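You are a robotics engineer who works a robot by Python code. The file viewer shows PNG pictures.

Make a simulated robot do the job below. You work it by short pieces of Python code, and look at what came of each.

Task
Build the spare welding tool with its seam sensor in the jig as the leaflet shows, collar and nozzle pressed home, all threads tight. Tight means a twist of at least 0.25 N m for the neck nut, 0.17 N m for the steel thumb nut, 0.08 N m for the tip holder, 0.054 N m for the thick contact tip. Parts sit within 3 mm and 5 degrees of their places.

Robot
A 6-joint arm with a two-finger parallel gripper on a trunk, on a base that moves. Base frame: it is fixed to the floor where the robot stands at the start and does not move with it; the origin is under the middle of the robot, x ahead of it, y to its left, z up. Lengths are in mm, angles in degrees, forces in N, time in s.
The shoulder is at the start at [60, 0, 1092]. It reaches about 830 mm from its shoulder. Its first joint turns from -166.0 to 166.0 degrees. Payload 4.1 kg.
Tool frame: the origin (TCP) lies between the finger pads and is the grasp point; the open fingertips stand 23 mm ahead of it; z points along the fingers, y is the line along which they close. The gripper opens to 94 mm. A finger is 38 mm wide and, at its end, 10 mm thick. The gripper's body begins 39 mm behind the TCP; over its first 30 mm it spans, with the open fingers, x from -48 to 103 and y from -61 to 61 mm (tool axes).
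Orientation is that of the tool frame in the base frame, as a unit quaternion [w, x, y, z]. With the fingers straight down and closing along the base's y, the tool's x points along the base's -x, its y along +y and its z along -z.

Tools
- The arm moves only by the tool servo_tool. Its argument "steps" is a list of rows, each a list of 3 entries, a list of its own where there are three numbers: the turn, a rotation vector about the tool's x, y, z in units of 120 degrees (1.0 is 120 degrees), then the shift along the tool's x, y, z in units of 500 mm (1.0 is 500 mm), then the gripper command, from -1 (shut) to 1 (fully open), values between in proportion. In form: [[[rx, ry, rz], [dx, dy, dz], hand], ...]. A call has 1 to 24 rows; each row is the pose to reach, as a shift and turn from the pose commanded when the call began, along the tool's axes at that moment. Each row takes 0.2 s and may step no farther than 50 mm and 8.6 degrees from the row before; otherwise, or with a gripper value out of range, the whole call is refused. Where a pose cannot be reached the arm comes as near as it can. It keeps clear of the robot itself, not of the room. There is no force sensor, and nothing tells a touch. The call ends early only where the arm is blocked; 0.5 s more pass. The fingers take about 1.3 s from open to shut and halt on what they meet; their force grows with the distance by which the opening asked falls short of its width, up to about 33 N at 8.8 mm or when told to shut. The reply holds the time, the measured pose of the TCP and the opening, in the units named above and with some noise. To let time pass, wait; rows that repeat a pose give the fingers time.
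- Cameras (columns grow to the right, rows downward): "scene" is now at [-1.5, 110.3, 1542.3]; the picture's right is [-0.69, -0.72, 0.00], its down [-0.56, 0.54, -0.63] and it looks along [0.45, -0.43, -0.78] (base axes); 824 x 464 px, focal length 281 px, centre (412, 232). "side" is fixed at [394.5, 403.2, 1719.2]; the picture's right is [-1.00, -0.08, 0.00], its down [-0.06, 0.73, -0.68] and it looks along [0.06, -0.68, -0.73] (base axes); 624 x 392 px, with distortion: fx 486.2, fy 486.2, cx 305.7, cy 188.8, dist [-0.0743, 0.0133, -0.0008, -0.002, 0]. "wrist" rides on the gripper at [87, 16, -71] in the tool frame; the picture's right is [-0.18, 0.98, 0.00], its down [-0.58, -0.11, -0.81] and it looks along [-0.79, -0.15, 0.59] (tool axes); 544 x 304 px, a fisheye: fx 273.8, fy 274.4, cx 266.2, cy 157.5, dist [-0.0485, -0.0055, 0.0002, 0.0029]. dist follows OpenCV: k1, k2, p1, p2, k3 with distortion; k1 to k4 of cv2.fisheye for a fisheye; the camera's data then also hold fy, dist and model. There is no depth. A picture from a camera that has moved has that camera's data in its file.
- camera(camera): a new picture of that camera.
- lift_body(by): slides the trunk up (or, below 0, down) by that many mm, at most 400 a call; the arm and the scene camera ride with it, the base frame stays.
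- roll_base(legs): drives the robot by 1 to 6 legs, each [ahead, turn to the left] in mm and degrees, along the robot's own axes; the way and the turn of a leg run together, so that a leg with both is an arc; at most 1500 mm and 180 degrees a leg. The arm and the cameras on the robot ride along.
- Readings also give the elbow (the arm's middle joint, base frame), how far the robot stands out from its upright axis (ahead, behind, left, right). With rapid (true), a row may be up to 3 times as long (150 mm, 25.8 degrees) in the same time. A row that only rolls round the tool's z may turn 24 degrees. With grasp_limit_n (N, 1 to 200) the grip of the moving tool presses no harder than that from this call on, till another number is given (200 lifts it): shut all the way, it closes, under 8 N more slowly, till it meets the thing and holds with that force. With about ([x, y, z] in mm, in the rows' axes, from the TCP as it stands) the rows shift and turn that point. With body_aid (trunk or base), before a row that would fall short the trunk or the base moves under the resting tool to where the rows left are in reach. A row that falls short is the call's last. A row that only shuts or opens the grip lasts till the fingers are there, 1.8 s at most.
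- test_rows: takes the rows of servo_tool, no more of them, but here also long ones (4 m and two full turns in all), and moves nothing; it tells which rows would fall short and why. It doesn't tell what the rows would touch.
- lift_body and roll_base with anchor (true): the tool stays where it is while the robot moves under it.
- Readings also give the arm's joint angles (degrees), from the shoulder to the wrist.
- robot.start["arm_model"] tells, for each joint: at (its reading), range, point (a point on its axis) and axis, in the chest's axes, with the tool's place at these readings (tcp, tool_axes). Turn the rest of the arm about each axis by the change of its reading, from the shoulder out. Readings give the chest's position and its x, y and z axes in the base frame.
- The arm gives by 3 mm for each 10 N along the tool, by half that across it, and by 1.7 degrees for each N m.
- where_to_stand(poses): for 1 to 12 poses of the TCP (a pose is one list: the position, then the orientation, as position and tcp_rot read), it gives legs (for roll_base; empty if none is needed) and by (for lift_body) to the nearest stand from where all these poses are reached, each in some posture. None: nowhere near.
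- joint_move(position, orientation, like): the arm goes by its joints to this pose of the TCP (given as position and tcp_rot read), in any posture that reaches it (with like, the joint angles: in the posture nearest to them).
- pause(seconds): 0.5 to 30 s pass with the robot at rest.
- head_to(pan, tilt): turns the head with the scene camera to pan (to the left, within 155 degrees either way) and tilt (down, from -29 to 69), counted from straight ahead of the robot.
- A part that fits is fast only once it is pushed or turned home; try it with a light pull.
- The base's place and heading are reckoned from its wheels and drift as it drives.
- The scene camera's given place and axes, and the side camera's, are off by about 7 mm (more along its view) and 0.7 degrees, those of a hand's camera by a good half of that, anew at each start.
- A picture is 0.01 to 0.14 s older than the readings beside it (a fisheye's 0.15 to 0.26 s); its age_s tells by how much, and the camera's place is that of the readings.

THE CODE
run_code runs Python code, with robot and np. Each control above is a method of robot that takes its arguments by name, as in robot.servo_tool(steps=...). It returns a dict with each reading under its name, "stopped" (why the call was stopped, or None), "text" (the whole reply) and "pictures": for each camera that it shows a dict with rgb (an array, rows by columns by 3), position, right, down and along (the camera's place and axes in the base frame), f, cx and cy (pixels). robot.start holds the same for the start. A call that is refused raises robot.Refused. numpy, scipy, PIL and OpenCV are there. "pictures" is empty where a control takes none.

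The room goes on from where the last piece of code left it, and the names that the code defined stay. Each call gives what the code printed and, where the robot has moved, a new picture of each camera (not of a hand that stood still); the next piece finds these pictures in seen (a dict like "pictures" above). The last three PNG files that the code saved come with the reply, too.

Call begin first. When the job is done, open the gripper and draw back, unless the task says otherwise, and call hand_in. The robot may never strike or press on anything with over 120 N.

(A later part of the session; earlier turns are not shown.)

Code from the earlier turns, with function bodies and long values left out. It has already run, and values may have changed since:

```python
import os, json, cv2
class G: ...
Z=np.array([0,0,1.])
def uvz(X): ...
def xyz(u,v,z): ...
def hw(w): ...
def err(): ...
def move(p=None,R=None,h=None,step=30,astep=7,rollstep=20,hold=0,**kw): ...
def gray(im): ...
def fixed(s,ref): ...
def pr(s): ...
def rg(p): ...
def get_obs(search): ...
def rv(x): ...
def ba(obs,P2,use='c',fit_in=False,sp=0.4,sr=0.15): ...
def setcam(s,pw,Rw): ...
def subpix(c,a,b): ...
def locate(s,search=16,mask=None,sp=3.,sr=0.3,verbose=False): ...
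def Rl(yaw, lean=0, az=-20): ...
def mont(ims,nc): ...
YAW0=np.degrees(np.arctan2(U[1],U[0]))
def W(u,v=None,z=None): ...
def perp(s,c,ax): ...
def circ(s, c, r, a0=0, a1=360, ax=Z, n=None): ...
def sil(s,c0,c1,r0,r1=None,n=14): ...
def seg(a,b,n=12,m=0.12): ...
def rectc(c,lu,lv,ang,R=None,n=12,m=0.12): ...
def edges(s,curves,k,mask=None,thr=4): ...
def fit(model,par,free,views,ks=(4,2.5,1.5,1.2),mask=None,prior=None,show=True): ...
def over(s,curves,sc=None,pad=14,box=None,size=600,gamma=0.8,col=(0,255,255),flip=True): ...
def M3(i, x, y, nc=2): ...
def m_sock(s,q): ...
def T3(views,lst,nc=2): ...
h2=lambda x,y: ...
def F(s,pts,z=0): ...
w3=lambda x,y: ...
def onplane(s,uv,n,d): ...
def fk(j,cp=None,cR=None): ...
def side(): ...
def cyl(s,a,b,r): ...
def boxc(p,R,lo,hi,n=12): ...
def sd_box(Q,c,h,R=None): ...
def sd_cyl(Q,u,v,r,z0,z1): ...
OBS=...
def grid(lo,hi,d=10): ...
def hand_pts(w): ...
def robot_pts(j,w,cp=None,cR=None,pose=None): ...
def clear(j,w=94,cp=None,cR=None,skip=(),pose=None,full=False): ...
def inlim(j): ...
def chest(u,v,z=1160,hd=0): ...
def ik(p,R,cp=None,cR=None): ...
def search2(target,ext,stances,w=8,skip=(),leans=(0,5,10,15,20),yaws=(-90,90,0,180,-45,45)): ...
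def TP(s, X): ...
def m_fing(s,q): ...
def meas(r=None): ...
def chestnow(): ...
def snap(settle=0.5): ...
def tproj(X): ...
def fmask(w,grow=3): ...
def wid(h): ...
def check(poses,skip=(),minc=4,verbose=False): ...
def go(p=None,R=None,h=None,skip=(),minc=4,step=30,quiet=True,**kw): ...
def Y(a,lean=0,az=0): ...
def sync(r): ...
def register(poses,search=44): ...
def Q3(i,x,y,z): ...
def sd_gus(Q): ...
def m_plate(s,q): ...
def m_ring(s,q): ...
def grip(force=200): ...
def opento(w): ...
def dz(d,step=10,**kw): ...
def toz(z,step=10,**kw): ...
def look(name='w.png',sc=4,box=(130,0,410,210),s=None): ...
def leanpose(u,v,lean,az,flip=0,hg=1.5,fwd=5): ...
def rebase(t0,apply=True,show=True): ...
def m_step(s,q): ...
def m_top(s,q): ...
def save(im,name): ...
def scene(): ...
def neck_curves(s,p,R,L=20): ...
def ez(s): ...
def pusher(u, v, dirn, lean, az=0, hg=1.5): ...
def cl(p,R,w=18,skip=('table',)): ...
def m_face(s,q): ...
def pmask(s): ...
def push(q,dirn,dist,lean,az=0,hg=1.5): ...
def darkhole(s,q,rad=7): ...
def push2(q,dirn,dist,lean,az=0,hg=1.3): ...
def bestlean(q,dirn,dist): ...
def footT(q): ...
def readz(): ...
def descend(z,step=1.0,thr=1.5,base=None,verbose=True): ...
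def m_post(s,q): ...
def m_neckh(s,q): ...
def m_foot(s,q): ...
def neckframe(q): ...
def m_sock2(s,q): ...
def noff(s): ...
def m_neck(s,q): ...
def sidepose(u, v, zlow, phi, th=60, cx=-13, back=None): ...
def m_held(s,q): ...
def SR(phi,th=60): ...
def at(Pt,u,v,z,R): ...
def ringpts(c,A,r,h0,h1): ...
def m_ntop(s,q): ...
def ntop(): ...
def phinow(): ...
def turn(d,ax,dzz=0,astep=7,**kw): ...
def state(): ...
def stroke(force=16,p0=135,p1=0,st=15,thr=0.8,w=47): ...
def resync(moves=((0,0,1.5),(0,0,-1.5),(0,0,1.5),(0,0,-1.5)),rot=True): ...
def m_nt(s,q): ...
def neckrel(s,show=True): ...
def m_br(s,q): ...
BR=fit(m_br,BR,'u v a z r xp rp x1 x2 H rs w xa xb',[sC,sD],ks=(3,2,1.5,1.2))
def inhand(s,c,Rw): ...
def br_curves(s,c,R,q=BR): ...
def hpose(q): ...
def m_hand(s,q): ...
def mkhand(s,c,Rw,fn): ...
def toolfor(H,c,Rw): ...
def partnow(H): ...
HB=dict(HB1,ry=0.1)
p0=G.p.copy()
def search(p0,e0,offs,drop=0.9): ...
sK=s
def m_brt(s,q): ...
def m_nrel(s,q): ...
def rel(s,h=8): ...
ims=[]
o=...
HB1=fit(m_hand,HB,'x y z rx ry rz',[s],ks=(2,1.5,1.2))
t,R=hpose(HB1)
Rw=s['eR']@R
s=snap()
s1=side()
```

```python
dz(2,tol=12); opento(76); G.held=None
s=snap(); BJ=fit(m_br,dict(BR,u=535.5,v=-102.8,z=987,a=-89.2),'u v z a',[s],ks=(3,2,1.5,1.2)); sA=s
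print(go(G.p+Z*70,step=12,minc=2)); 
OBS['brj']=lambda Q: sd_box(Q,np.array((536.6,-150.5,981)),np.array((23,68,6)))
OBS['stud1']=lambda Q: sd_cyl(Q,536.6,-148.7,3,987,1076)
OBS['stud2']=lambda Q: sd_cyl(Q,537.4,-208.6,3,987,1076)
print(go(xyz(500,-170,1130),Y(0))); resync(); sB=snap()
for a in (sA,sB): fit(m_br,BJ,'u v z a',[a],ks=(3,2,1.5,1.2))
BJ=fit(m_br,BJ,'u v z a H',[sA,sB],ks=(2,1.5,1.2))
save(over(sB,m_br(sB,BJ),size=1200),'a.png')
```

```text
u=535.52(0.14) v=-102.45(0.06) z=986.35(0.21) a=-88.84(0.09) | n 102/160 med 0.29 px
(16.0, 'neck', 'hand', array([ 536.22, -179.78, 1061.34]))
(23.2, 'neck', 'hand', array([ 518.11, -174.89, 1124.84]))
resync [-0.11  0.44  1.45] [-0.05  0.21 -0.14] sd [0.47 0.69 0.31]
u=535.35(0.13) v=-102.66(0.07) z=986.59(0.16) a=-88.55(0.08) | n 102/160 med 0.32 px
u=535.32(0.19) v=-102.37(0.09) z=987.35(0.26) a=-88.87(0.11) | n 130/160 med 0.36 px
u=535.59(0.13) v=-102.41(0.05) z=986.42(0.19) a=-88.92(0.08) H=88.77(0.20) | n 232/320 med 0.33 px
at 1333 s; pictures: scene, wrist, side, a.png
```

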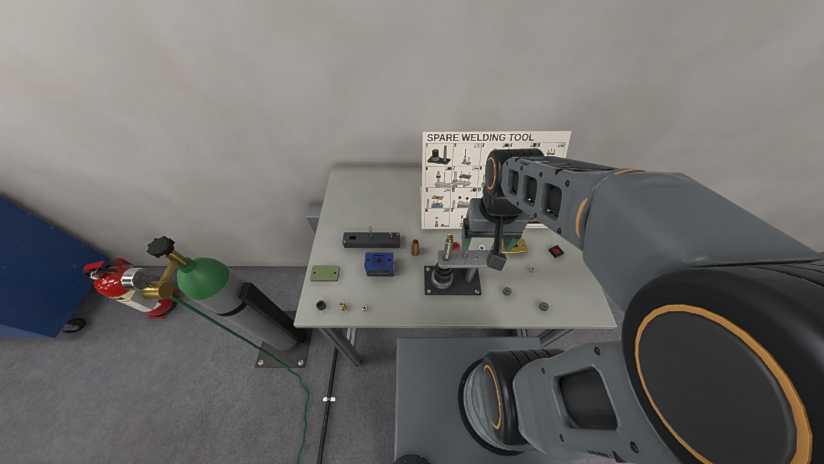

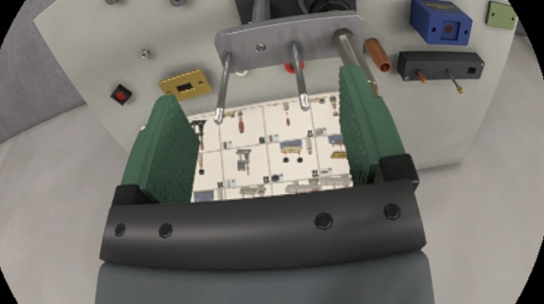

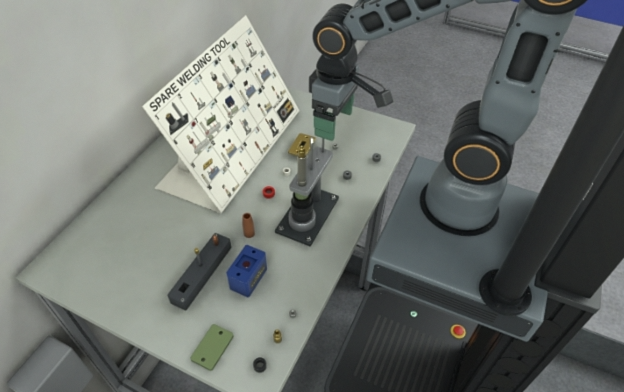

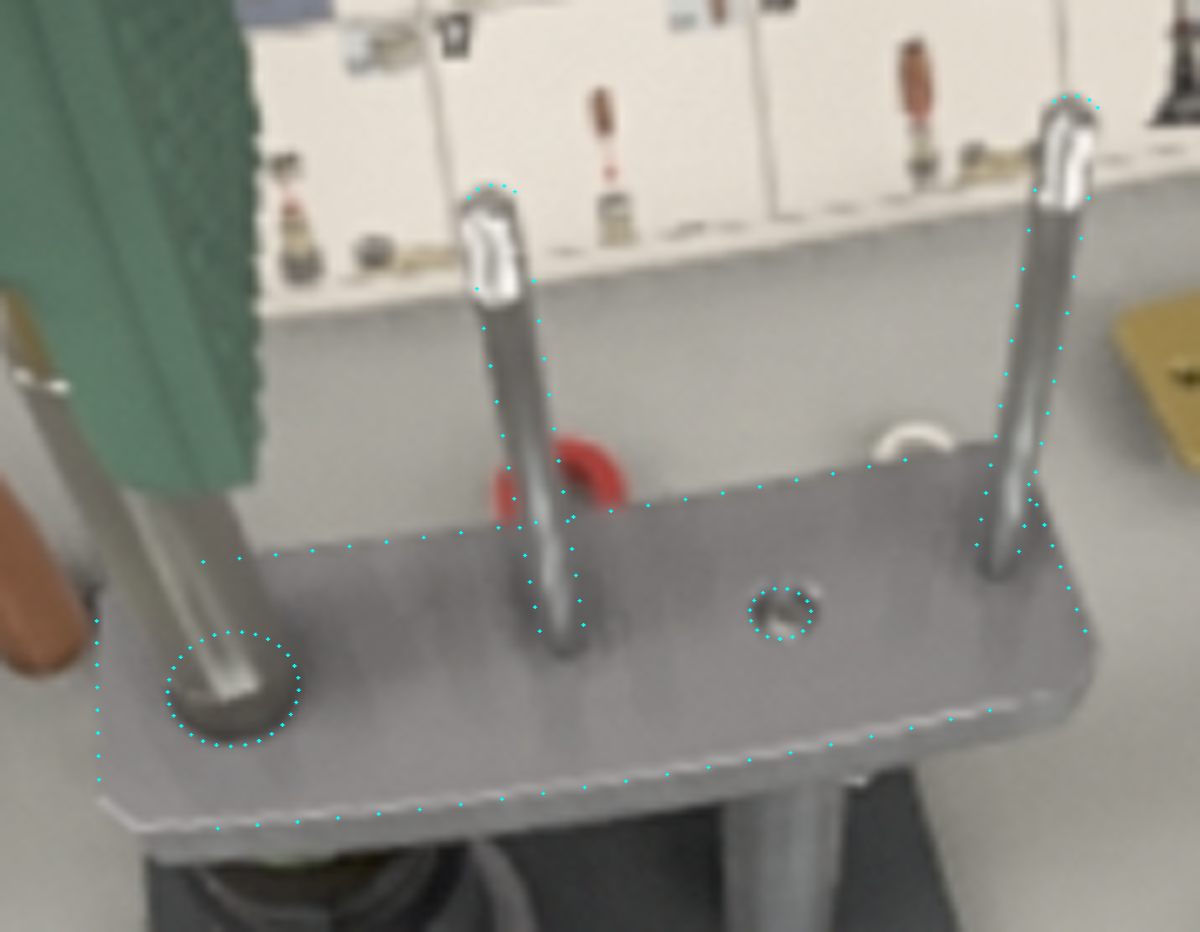

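```python
print(go(xyz(620,-150,1135),Y(40),hw(48)))
for yaw in (60,90,110,-60,-90):
    print(yaw,cl(xyz(650,-150,875.5),Y(yaw),46,skip=('table','collar')))
print(go(xyz(650,-150,1135),Y(90)))
print(go(xyz(650,-150,925),Y(90))); s=snap()
CO=fit(m_ring,dict(u=650,v=-150,z=862.5,h=11.5,r=15,ri=9.3),'u v r ri h',[s],ks=(6,4,2.5,1.5))
save(mont([over(s,c,box=(225,20,305,100),size=800) for c in([],m_ring(s,CO))],2),'a.png')
```

```text
(23.9, 'neck', 'hand', array([ 521.73, -166.  , 1132.09]))
60 [(11.3, 'brj', 'hand'), (21.7, 'leaflet', 'hand'), (24.4, 'gusset', 'hand')]
90 [(29.0, 'jig', 'hand'), (29.6, 'gusset', 'hand'), (31.3, 'brj', 'hand')]
110 [(22.3, 'jig', 'hand'), (24.6, 'brj', 'hand'), (25.8, 'nutj', 'hand')]
-60 [(22.2, 'leaflet', 'hand'), (24.2, 'brj', 'hand'), (27.4, 'jigplate', 'hand')]
-90 [(29.6, 'gusset', 'hand'), (31.3, 'brj', 'hand'), (31.8, 'jigplate', 'hand')]
(59.2, 'stud1', 'hand', array([ 623.33, -150.  , 1135.  ]))
(29.4, 'brj', 'hand', array([ 650.  , -150.  ,  948.33]))
u=649.25(0.05) v=-151.09(0.08) r=14.76(0.05) ri=9.36(0.09) h=10.69(0.28) | n 70/71 med 0.12 px
at 1339 s; pictures: scene, wrist, side, a.png
```

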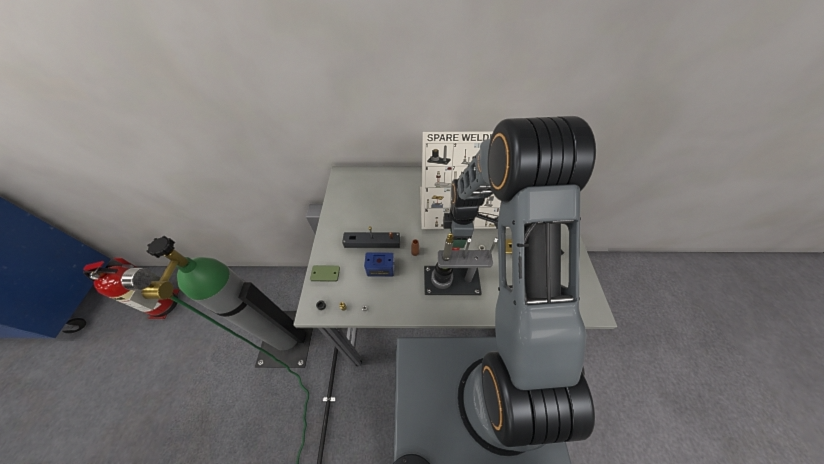

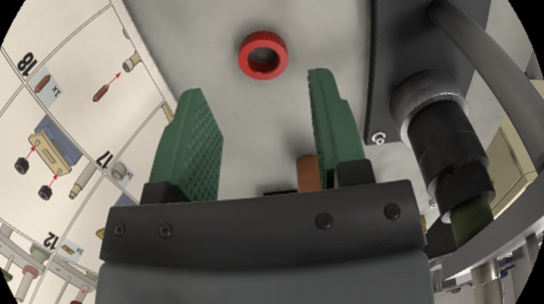

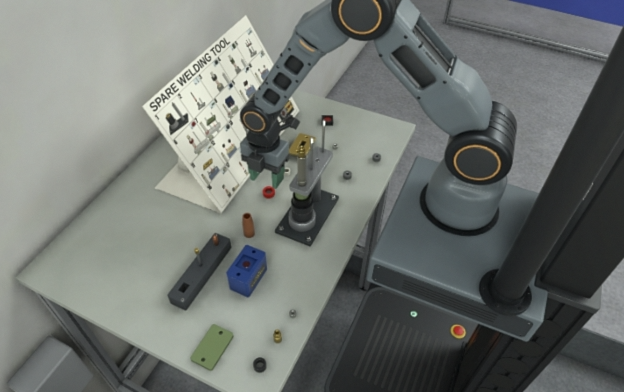

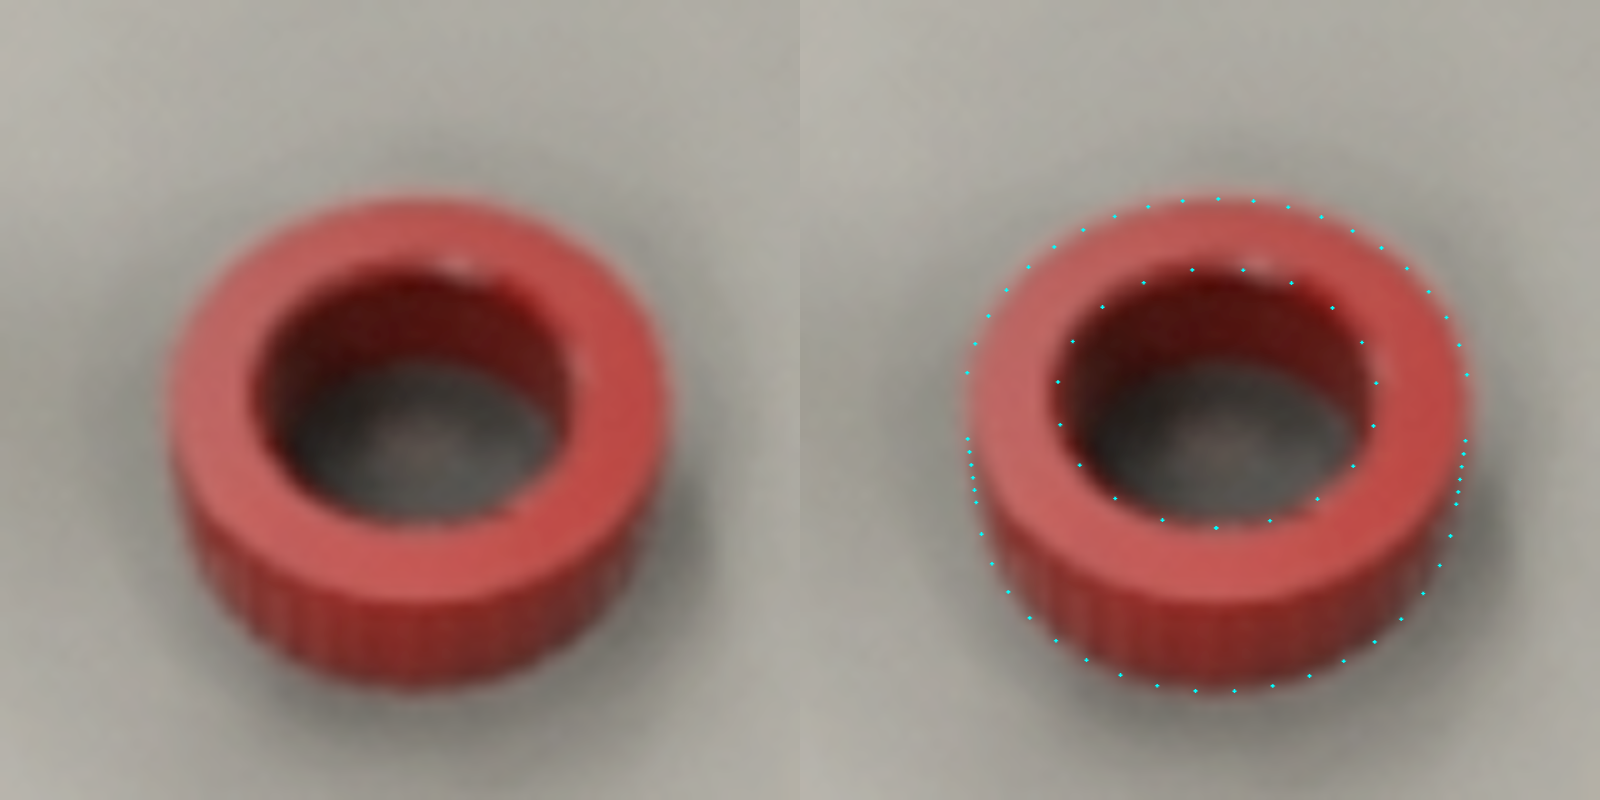

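```python
print(go(xyz(CO['u'],CO['v'],876),skip=('table','collar'),step=12)); grip(20); OBS.pop('collar')
G.held=np.array([[x,y,z] for x in(-15,15) for y in(-15,15) for z in(13,26)],float)
print(go(xyz(650,-150,1135),skip=('table',)))
print(go(xyz(620,-20,1135))); print(go(xyz(450,-5,1135))); print(go(xyz(450,-5,950))); print(go(xyz(450,-20,882),skip=('table',),step=20))
zc=descend(873,1.0,1.6); s=snap(0); save(over(s,[],box=(180,30,360,200),size=700),'a.png')
```

```text
(28.4, 'jig', 'hand', array([ 649.25, -151.09,  876.  ]))
grip width 28.4 err [ 1.67 -0.58 -0.05]
(28.4, 'jig', 'hand', array([ 649.29, -151.04,  887.77]))
(70.2, 'neck', 'hand', array([ 630.  ,  -63.33, 1135.  ]))
(67.1, 'neck', 'hand', array([ 563.33,  -15.  , 1135.  ]))
(47.7, 'box', 'hand', array([450.,  -5., 950.]))
(21.5, 'jigplate', 'hand', array([450., -20., 882.]))
contact [(878.0, 0.5), (877.0, -0.7), (876.0, 0.6), (875.0, 1.5), (874.0, 2.5)] lat [0.58 0.39] -> z 876.6
at 1359 s; pictures: scene, wrist, side, a.png
```

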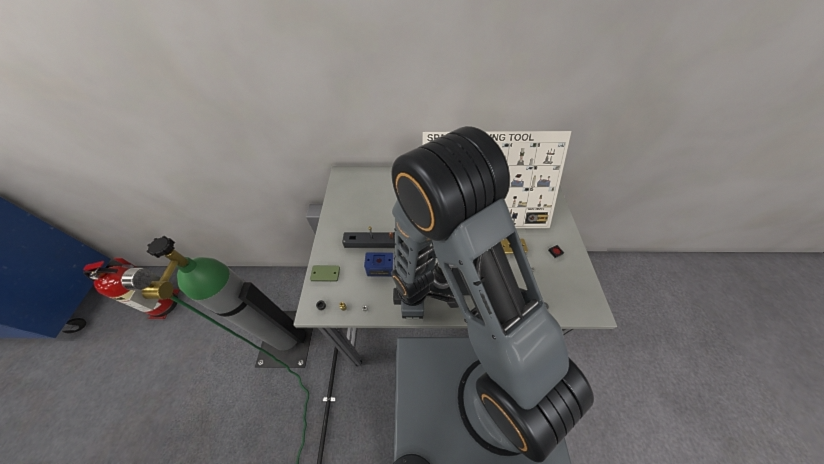

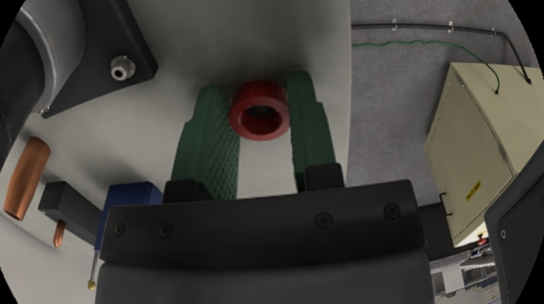

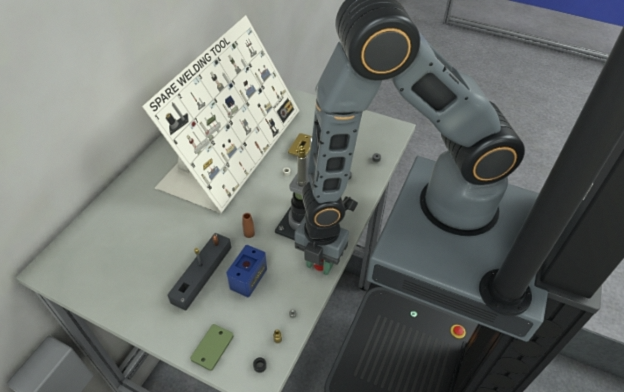

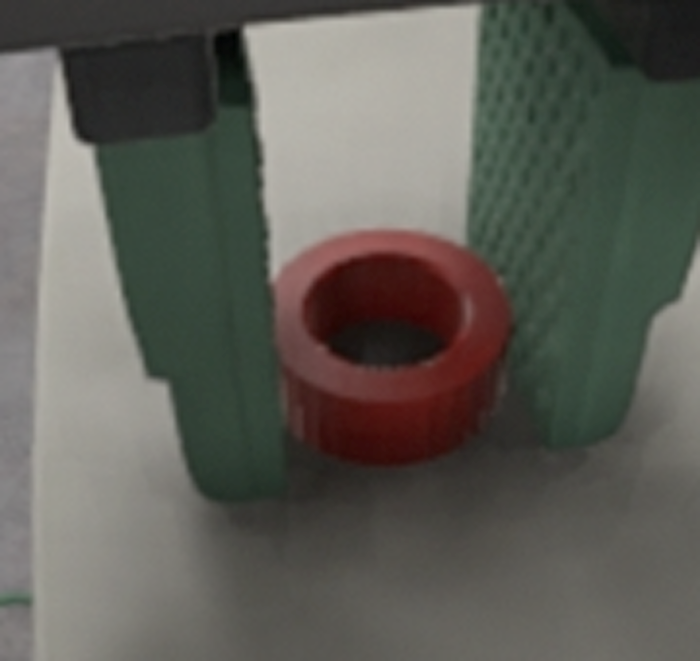

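```python
toz(875.8); opento(46); G.held=None; toz(930,20)
p,R=sidepose(450,-20,853,90,60,back=3); print(go(p+Z*60,R)); resync()
s=snap(); q=fit(m_top,dict(CO,u=450,v=-20),'u v r ri',[s],ks=(5,3,2,1.5))
p,R=sidepose(q['u'],q['v'],853,90,60,back=3); print(go(p,R,skip=('table',),step=10))
s=snap(); q=fit(m_top,q,'u v r ri',[s],ks=(3,2,1.5)); print(ez(s),err()[1])
d=s['eR'].T@(W(q['u'],q['v'],q['z'])-TP(s,[0,0,0])); print('in tool',d)
move(G.p+G.R[:,1]*(d[1]-0.3),quiet=True); grip(200); s=snap(); q=fit(m_top,q,'u v r ri',[s],ks=(3,2,1.5))
NT=s['eR'].T@(W(q['u'],q['v'],q['z'])-TP(s,[0,0,0])); NA=s['eR'].T@Z; print(NT,NA)
dz(35); s1=snap(); HN=dict(x=NT[0],y=NT[1],z=NT[2],r=q['r'],ri=q['ri'],A=NA)
save(mont([over(a,m_held(a,HN),size=800,pad=20,gamma=0.7) for a in(s,s1)],2),'a.png')
```

```text
(37.8, 'brj', 'hand', array([450.  , -19.26, 931.1 ]))
resync [-0.15  0.14 -0.56] [ 0.18 -0.    0.1 ] sd [0.54 0.4  0.14]
u=450.29(0.05) v=-19.90(0.05) r=14.51(0.05) ri=8.98(0.06) | n 88/90 med 0.19 px
(20.3, 'jigplate', 'hand', array([450.29, -12.48, 880.95]))
u=450.26(0.05) v=-20.28(0.04) r=14.47(0.04) ri=9.18(0.04) | n 88/90 med 0.20 px
[ 0.59 -0.25  0.02] [0.18 0.01 0.1 ]
in tool [-12.14   0.4   15.87]
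grip width 28.0 err [0.96 0.18 0.49]
u=450.02(0.06) v=-20.63(0.04) r=14.54(0.05) ri=9.25(0.05) | n 63/90 med 0.17 px
[-12.48   0.52  16.44] [ 0.87 -0.   -0.5 ]
at 1374 s; pictures: scene, wrist, side, a.png
```

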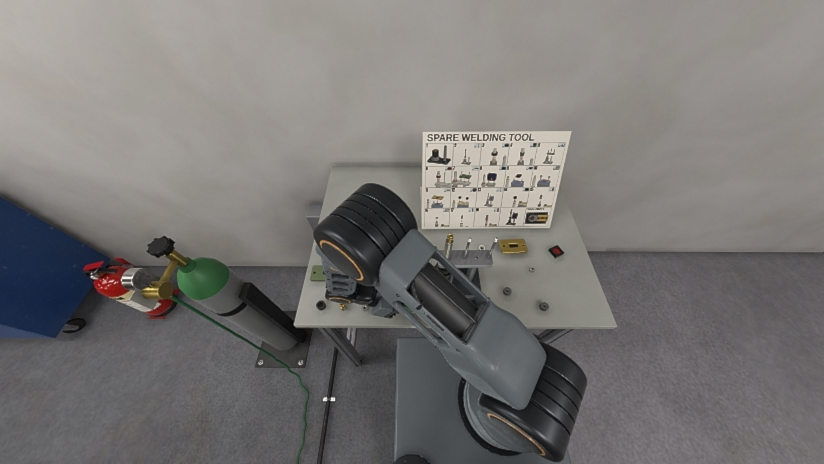

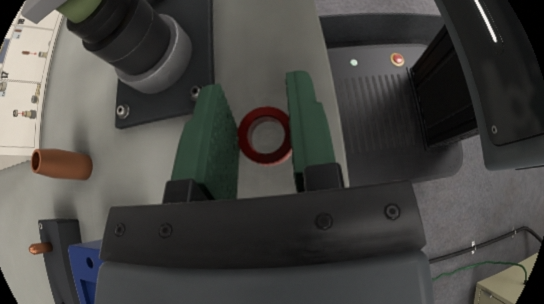

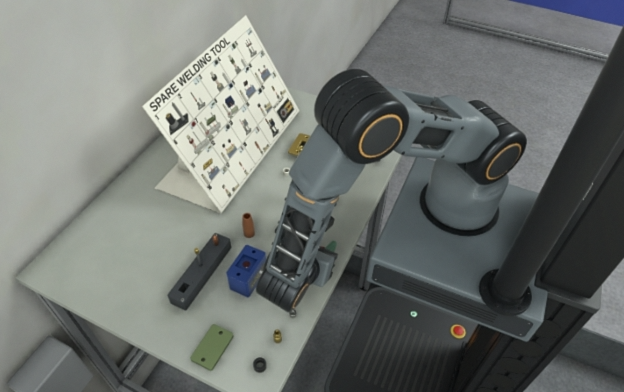

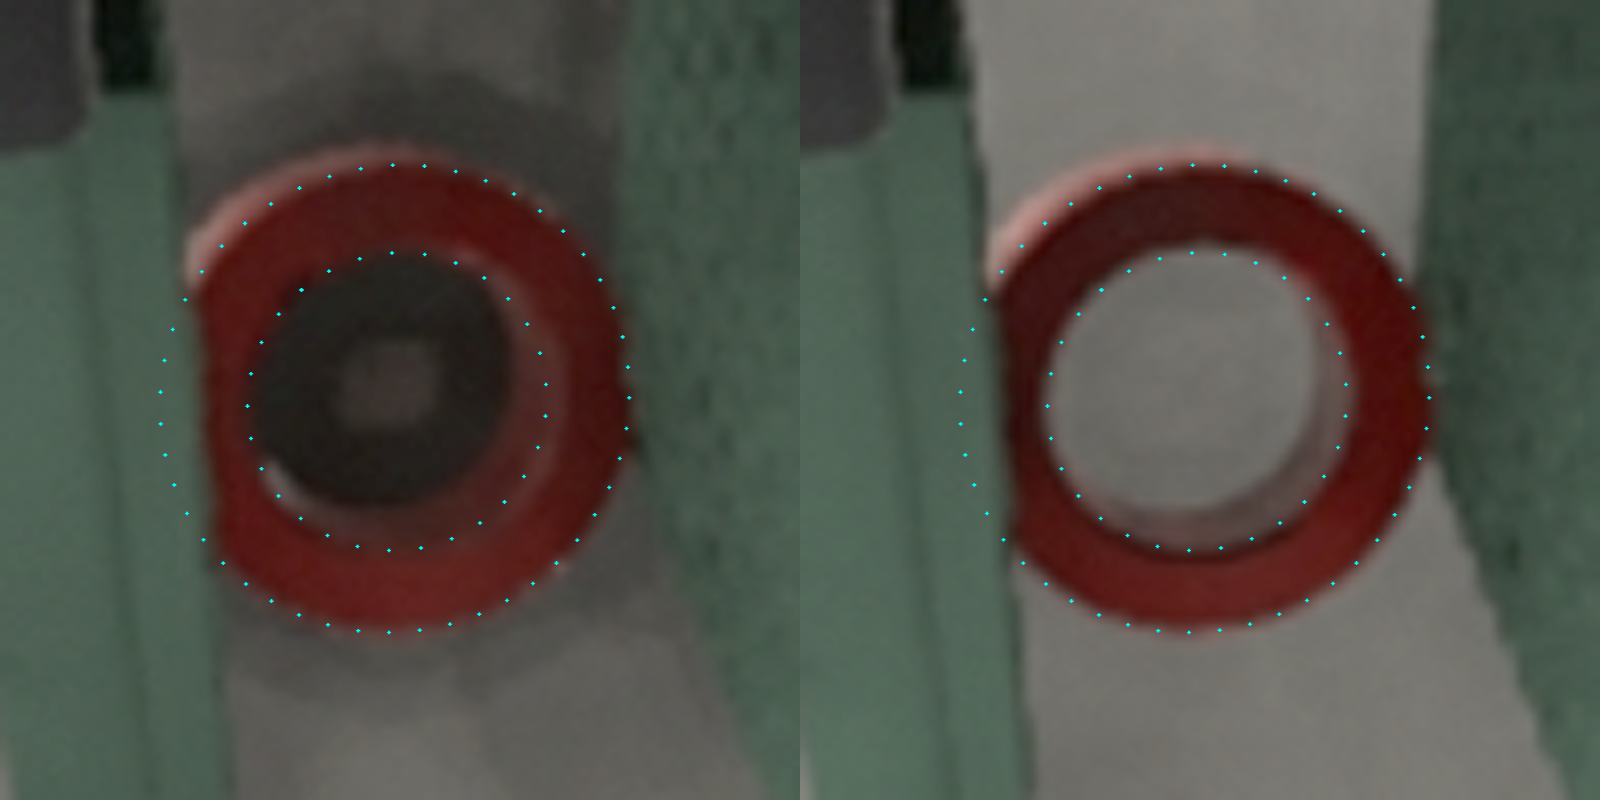

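```python
NU_,NV_=536.0,-102.8
HN=fit(m_held,HN,'y z r ri',[s1],ks=(2,1.5,1.2),prior=dict(z=0.3)); NT=np.array([HN['x'],HN['y'],HN['z']])
G.held=ringpts(NT,NA,15,0,-12)
R=SR(90); print(go(at(NT,450,-10,1115,R),R)); R=SR(95); print(go(at(NT,NU_,NV_,1112,R),R)); resync(); move(at(NT,NU_,NV_,1105,R),R,quiet=True)
dz(1085-ntop()[2],6)
ims=[]
for k in range(3):
    s=snap(); qq=fit(m_nt,dict(u=NU_,v=NV_,z=uvz(TP(s,NT))[2]+0.5,r=5.35,ri=3.85),'u v r ri',[s],ks=(3,2,1.5,1.2),prior=dict(r=0.1,ri=0.1)); d=np.array([qq['u'],qq['v']])-uvz(TP(s,NT))[:2]; print(ez(s),'neck - part',d)
    ims.append(over(s,m_held(s,HN)+m_nt(s,qq),box=(232,104,298,170),size=620,gamma=0.6))
    if np.hypot(*d)<0.35: break
    move(G.p+xyz(d[0],d[1],0),quiet=True)
save(mont(ims,3),'a.png')
```

```text
y=0.33(0.04) z=16.34(0.05) r=14.56(0.04) ri=9.44(0.04) | n 58/78 med 0.12 px
(36.8, 'sensor', 'hand', array([450.2 , -11.93, 927.43]))
(14.2, 'neck', 'held', array([ 527.88,  -86.45, 1131.25]))
resync [0.44 0.46 0.45] [-0.17 -0.19  0.18] sd [0.6  0.47 0.34]
u=535.39(0.08) v=-102.90(0.08) r=5.27(0.09) ri=3.70(0.07) | n 41/54 med 0.32 px
[-0.34 -1.36 -1.28] neck - part [-0.45  0.81]
u=535.26(0.08) v=-102.65(0.08) r=5.33(0.08) ri=3.67(0.07) | n 38/54 med 0.34 px
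[ 0.16 -2.15 -1.23] neck - part [-0.47  0.78]
u=535.94(0.08) v=-103.10(0.07) r=5.85(0.06) ri=3.35(0.09) | n 42/54 med 0.33 px
[ 0.14 -1.57 -0.9 ] neck - part [ 0.69 -0.79]
at 1386 s; pictures: scene, wrist, side, a.png
```

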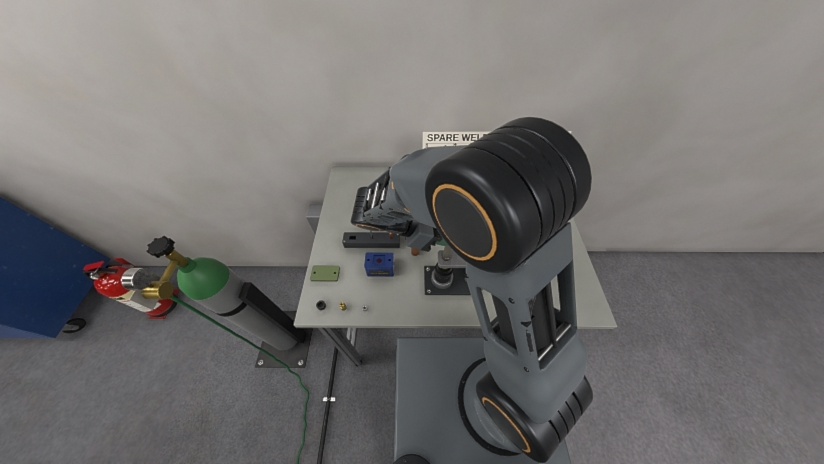

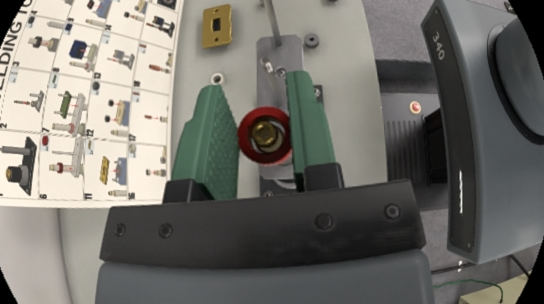

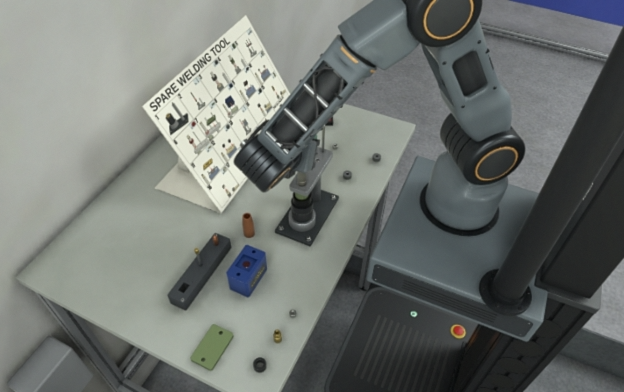

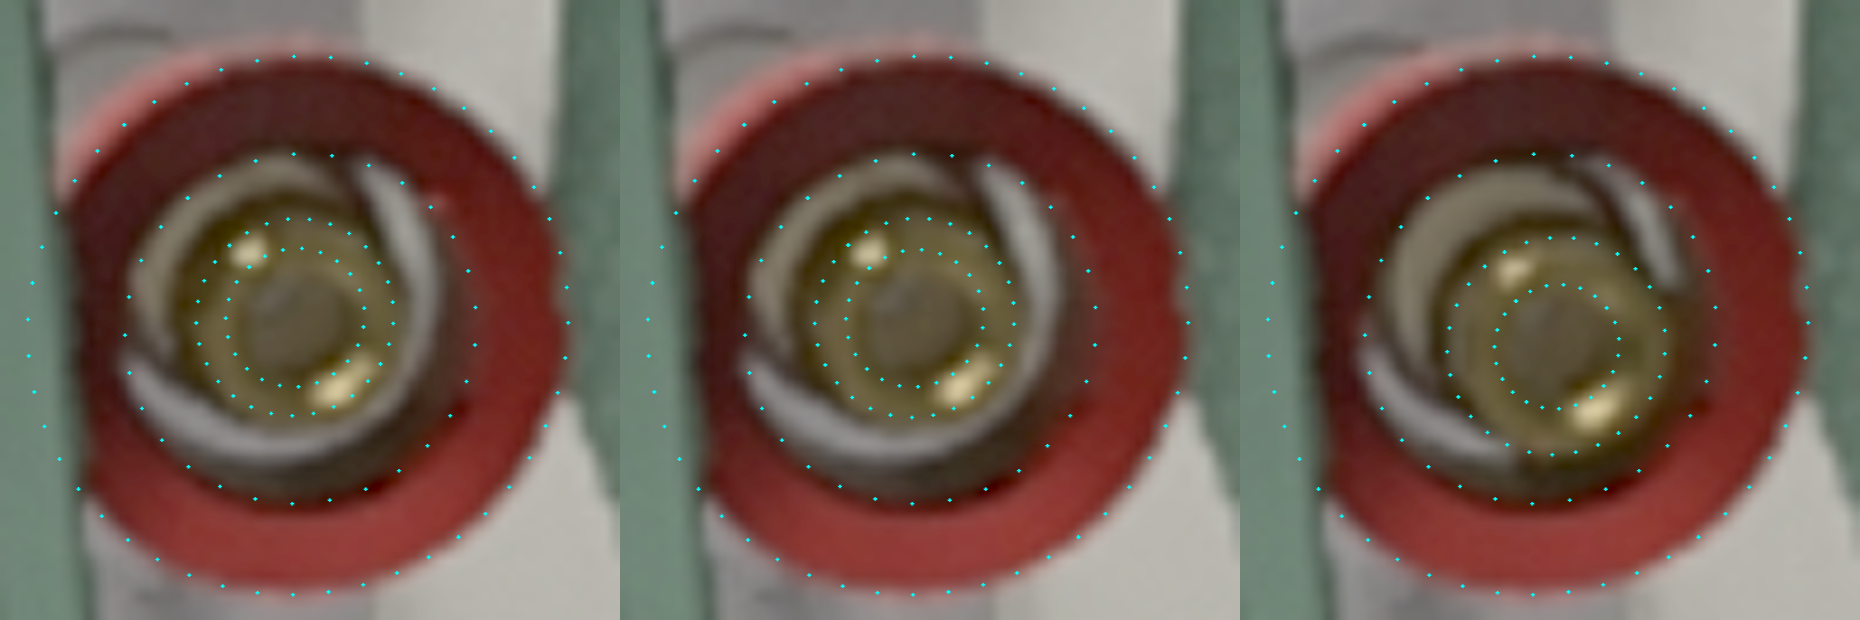

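```python
move(G.p+xyz(0.6,-0.75,-4),quiet=True); print(state())
for i in range(7):
    dz(-2,tol=12); e,a=state(); print(round(ntop()[2],1),e,a)
    if e[2]>1.5: break
s=snap(); save(mont([over(s,c,box=(225,100,305,180),size=700,gamma=0.6) for c in([],m_held(s,HN))],2),'a.png')
```

```text
(array([ 0.47, -0.05, -0.37]), array([-0.07, -0.17,  0.06]))
1079.0 [ 1.   -0.07  0.13] [-0.1  -0.16  0.03]
1077.0 [-0.75  0.13 -0.47] [-0.08 -0.17  0.08]
1075.0 [-1.04 -1.03  1.02] [-0.08 -0.16  0.08]
1073.0 [-0.37  0.62  0.62] [-0.15 -0.07  0.04]
1071.0 [ 0.16 -1.18  0.38] [-0.15 -0.09  0.03]
1069.0 [ 0.61 -0.6  -0.17] [-0.11 -0.19  0.19]
1067.0 [-0.15 -0.42  0.78] [-0.06 -0.19  0.14]
at 1394 s; pictures: scene, wrist, side, a.png
```

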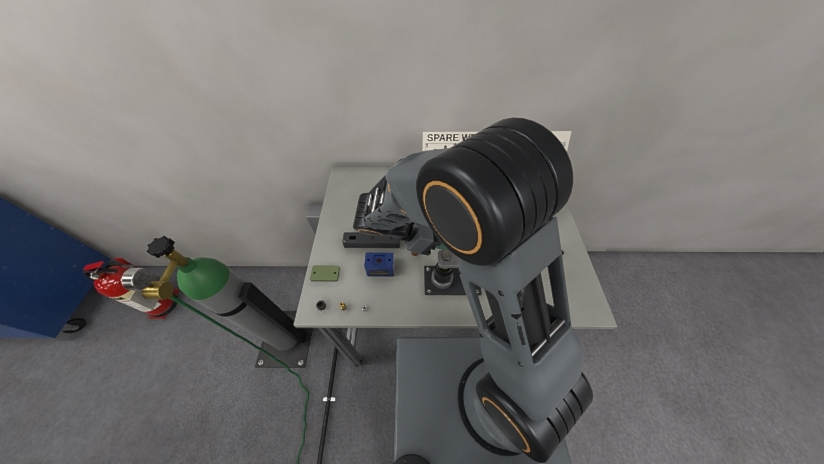

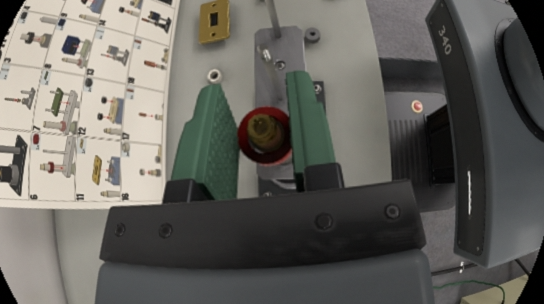

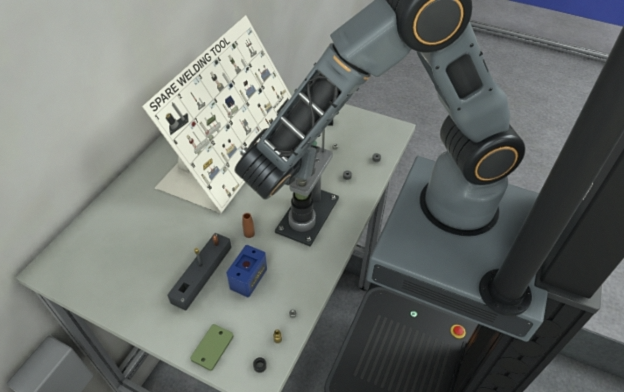

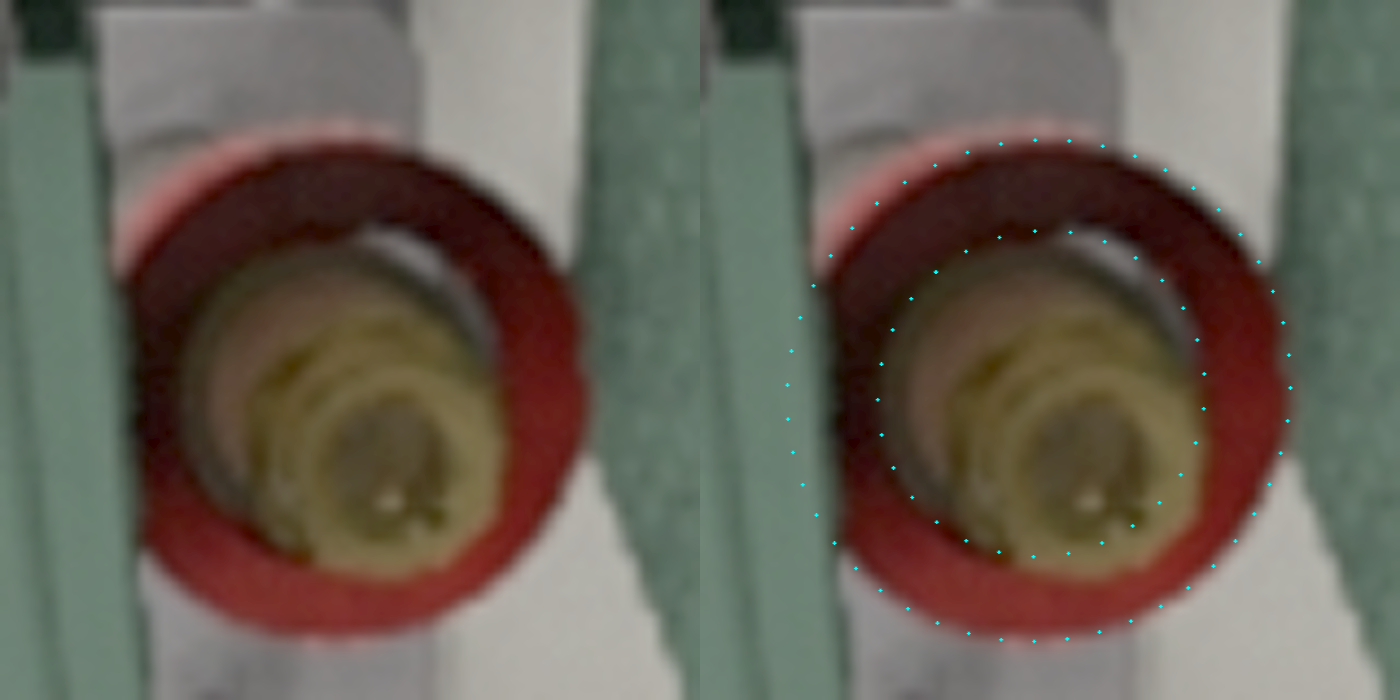

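```python
for z in (1052,1036,1022,1013):
    c=go(G.p+Z*(z-ntop()[2]),minc=-30,step=6); e,a=state(); print(z,e,a,cl(G.p,G.R,28,skip=('jig','nutj'))[:3])
    if e[2]>2.5: break
else:
    for i in range(22):
        dz(-1,tol=12); e,a=state(); print(round(ntop()[2],1),'actual',round(ntop()[2]+e[2],1),e,a,G.last['width'])
        if e[2]>4.2: break
s=snap(); save(mont([over(s,c,box=(215,90,315,190),size=700,gamma=0.6) for c in([],m_held(s,HN))],2),'a.png')
```

```text
1052 [-0.26 -0.51 -0.7 ] [-0.04 -0.19  0.11] [(4.4, 'neck', 'hand'), (23.3, 'stud1', 'hand'), (56.0, 'brj', 'hand')]
1036 [-0.88  0.27  0.59] [-0.12 -0.22  0.16] [(4.4, 'neck', 'hand'), (23.3, 'stud1', 'hand'), (40.0, 'brj', 'hand')]
1022 [ 0.11 -0.63  0.42] [-0.09 -0.08  0.11] [(4.4, 'neck', 'hand'), (23.3, 'stud1', 'hand'), (26.0, 'brj', 'hand')]
1013 [0.52 0.68 0.27] [-0.05 -0.12  0.12] [(4.4, 'neck', 'hand'), (17.0, 'brj', 'hand'), (23.3, 'stud1', 'hand')]
1012.0 actual 1012.4 [0.59 0.86 0.39] [-0.11 -0.13  0.11] 28.0
1011.0 actual 1012.3 [0.05 0.02 1.27] [-0.06 -0.11  0.08] 28.0
1010.0 actual 1010.1 [-0.5  -0.44  0.13] [-0.09 -0.11  0.12] 28.0
1009.0 actual 1009.3 [-0.88 -0.42  0.34] [-0.11 -0.12  0.09] 28.0
1008.0 actual 1009.2 [-0.4  -0.82  1.24] [-0.08 -0.19  0.14] 28.0
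1007.0 actual 1007.4 [-0.86 -0.48  0.45] [-0.13 -0.21  0.24] 28.0
1006.0 actual 1006.3 [ 0.   -0.36  0.28] [-0.12 -0.11  0.19] 28.0
1005.0 actual 1005.2 [-0.37 -0.37  0.22] [-0.06 -0.15  0.1 ] 28.0
1004.0 actual 1004.2 [-0.17 -1.09  0.23] [-0.12 -0.15  0.1 ] 28.0
1003.0 actual 1003.0 [-0.1   0.41 -0.01] [-0.1  -0.12  0.11] 28.0
1002.0 actual 1001.2 [-0.43  0.1  -0.77] [-0.09 -0.11  0.09] 28.0
1001.0 actual 1000.1 [-0.76 -0.16 -0.88] [-0.14 -0.11  0.15] 28.0
1000.0 actual 1000.1 [-1.05  0.35  0.13] [-0.01 -0.18  0.11] 28.0
999.0 actual 998.3 [-0.83 -0.11 -0.68] [-0.03 -0.13  0.11] 28.0
998.0 actual 998.6 [-0.79 -0.37  0.63] [-0.16 -0.12  0.15] 28.0
997.0 actual 999.1 [-0.83 -0.13  2.15] [-0.29 -0.12  0.16] 28.0
996.0 actual 998.7 [-0.56 -0.43  2.68] [-0.25 -0.02  0.27] 27.9
995.0 actual 999.0 [-0.89 -0.44  3.98] [-0.54 -0.09  0.23] 27.9
994.0 actual 998.2 [-0.49  0.4   4.22] [-0.47 -0.29  0.2 ] 27.9
at 1419 s; pictures: scene, wrist, side, a.png
```

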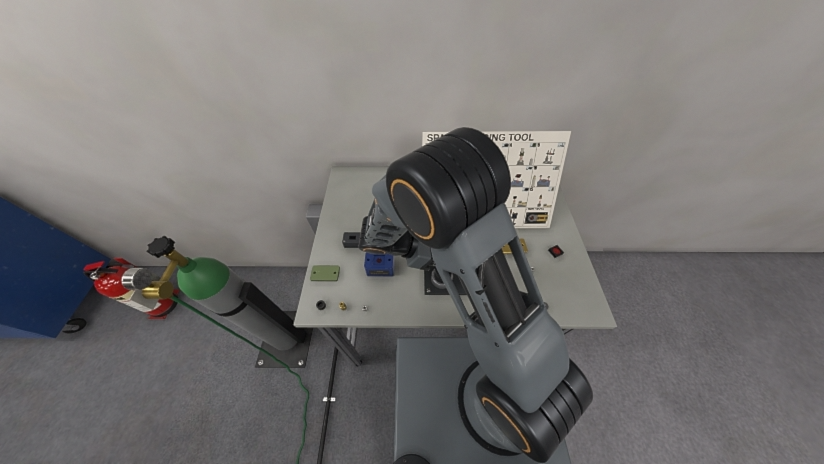

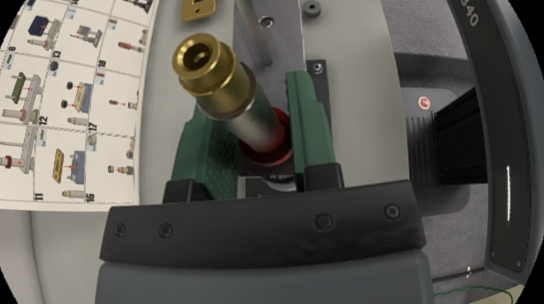

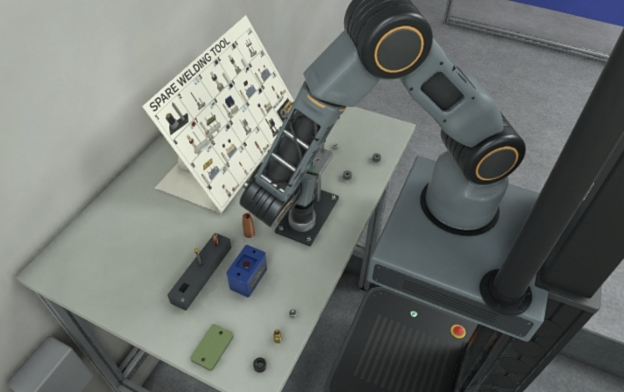

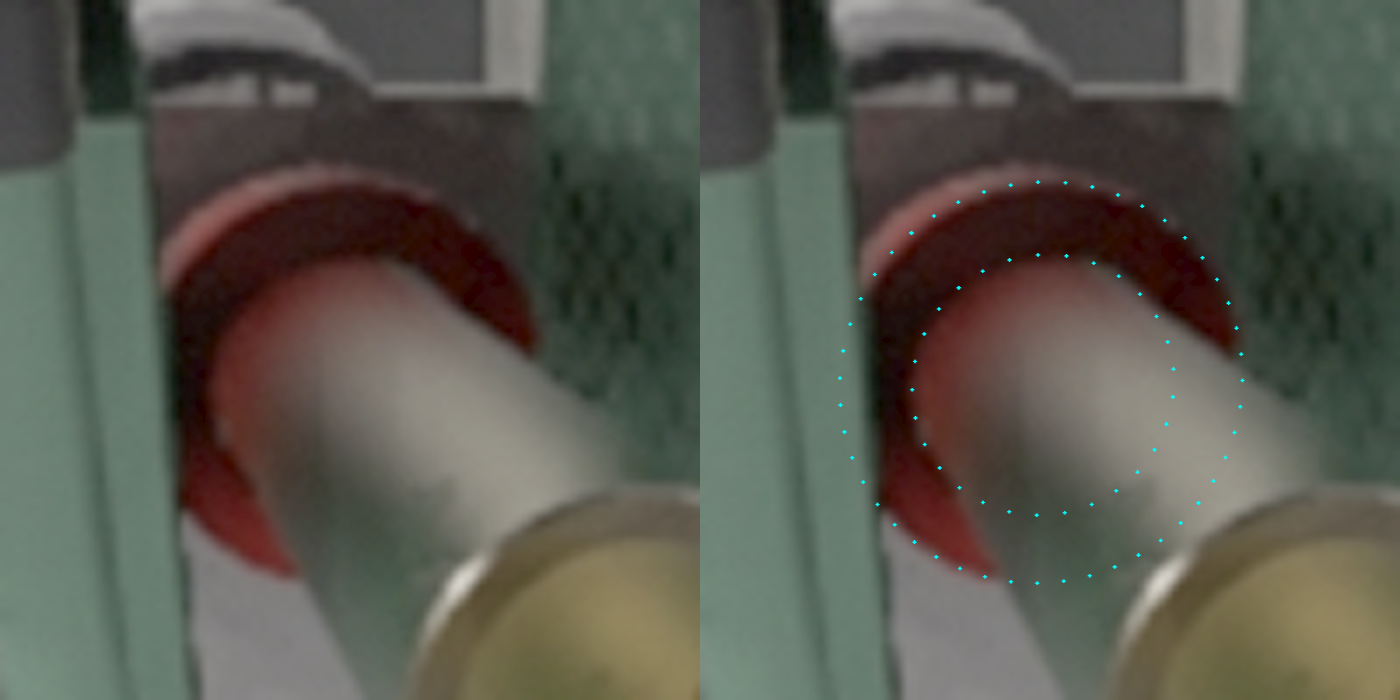

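```python
for z in (997,999,1000,1001,1002):
    dz(z-ntop()[2],tol=12); e,a=state(); print(round(ntop()[2],1),'actual',round(ntop()[2]+e[2],1),e,a,G.last['width'])
    if ntop()[2]+e[2]>1000.5: break
```

```text
997.0 actual 998.2 [-0.46  0.35  1.21] [-0.35 -0.34  0.21] 27.9
999.0 actual 999.2 [-1.21 -0.22  0.23] [-0.29 -0.27  0.17] 27.9
1000.0 actual 999.3 [-1.21 -0.25 -0.73] [-0.25 -0.27  0.18] 27.9
1001.0 actual 999.1 [-1.62 -0.27 -1.92] [ 0.09 -0.03 -0.29] 27.9
1002.0 actual 1001.1 [ 0.13 -0.64 -0.85] [ 0.16  0.14 -0.21] 27.9
at 1424 s; pictures: scene, wrist, side
```

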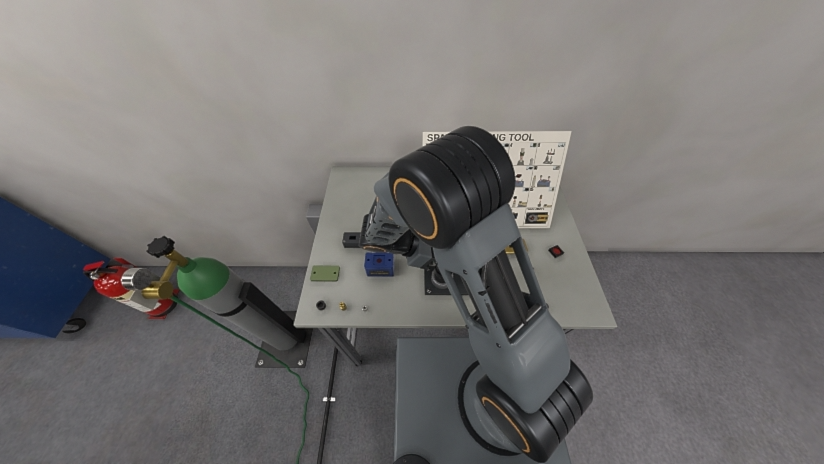

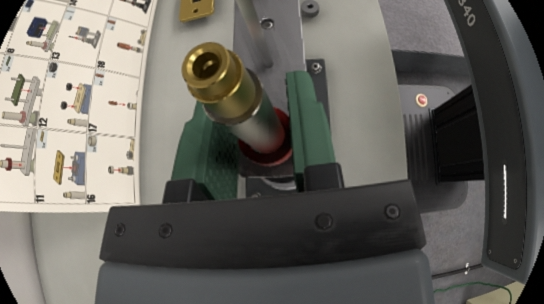

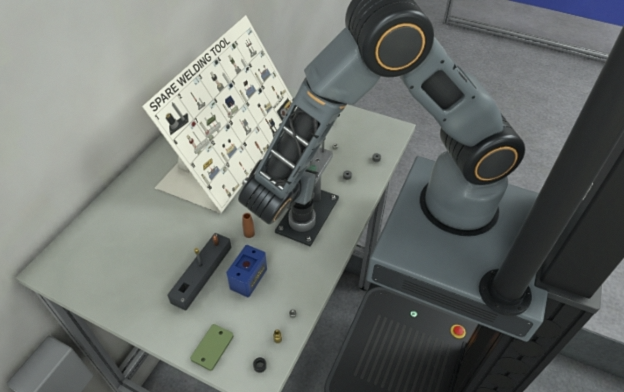

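```python
def m_ntip(s,q):
    c=W(q['u'],q['v'],q['z']); return [circ(s,c,q['r'],100,260,n=30),circ(s,c-Z*q['h2'],q['r2'],-80,80,n=24),circ(s,c-Z*q['h3'],q['r4'],-60,60,n=20)]+sil(s,c-Z*(q['h3']-2),c-Z*(q['h2']+1),q['r2'],n=10)
s=snap(); s['mask']=255*np.ones((304,544),np.uint8)
NQ=fit(m_ntip,dict(u=NU_,v=NV_,z=1085.5,r=5.8,r2=7,h2=6.5,h3=20.5,r4=9),'u v z',[s],ks=(6,4,2.5,1.5))
NQ=fit(m_ntip,NQ,'u v z r h2 h3',[s],ks=(2.5,1.5,1.2))
save(mont([over(s,c,box=(170,30,290,150),size=800,gamma=0.7) for c in([],m_ntip(s,NQ))],2),'a.png')
print(NQ['z']-uvz(TP(s,NT))[2])
```

```text
u=536.82(0.04) v=-104.21(0.06) z=1082.91(0.12) | n 84/94 med 0.30 px
u=536.27(0.11) v=-103.59(0.13) z=1084.47(0.27) r=5.48(0.06) h2=6.27(0.17) h3=19.38(0.31) | n 71/94 med 0.11 px
83.09961756453345
at 1424 s; pictures: scene, wrist, side, a.png
```

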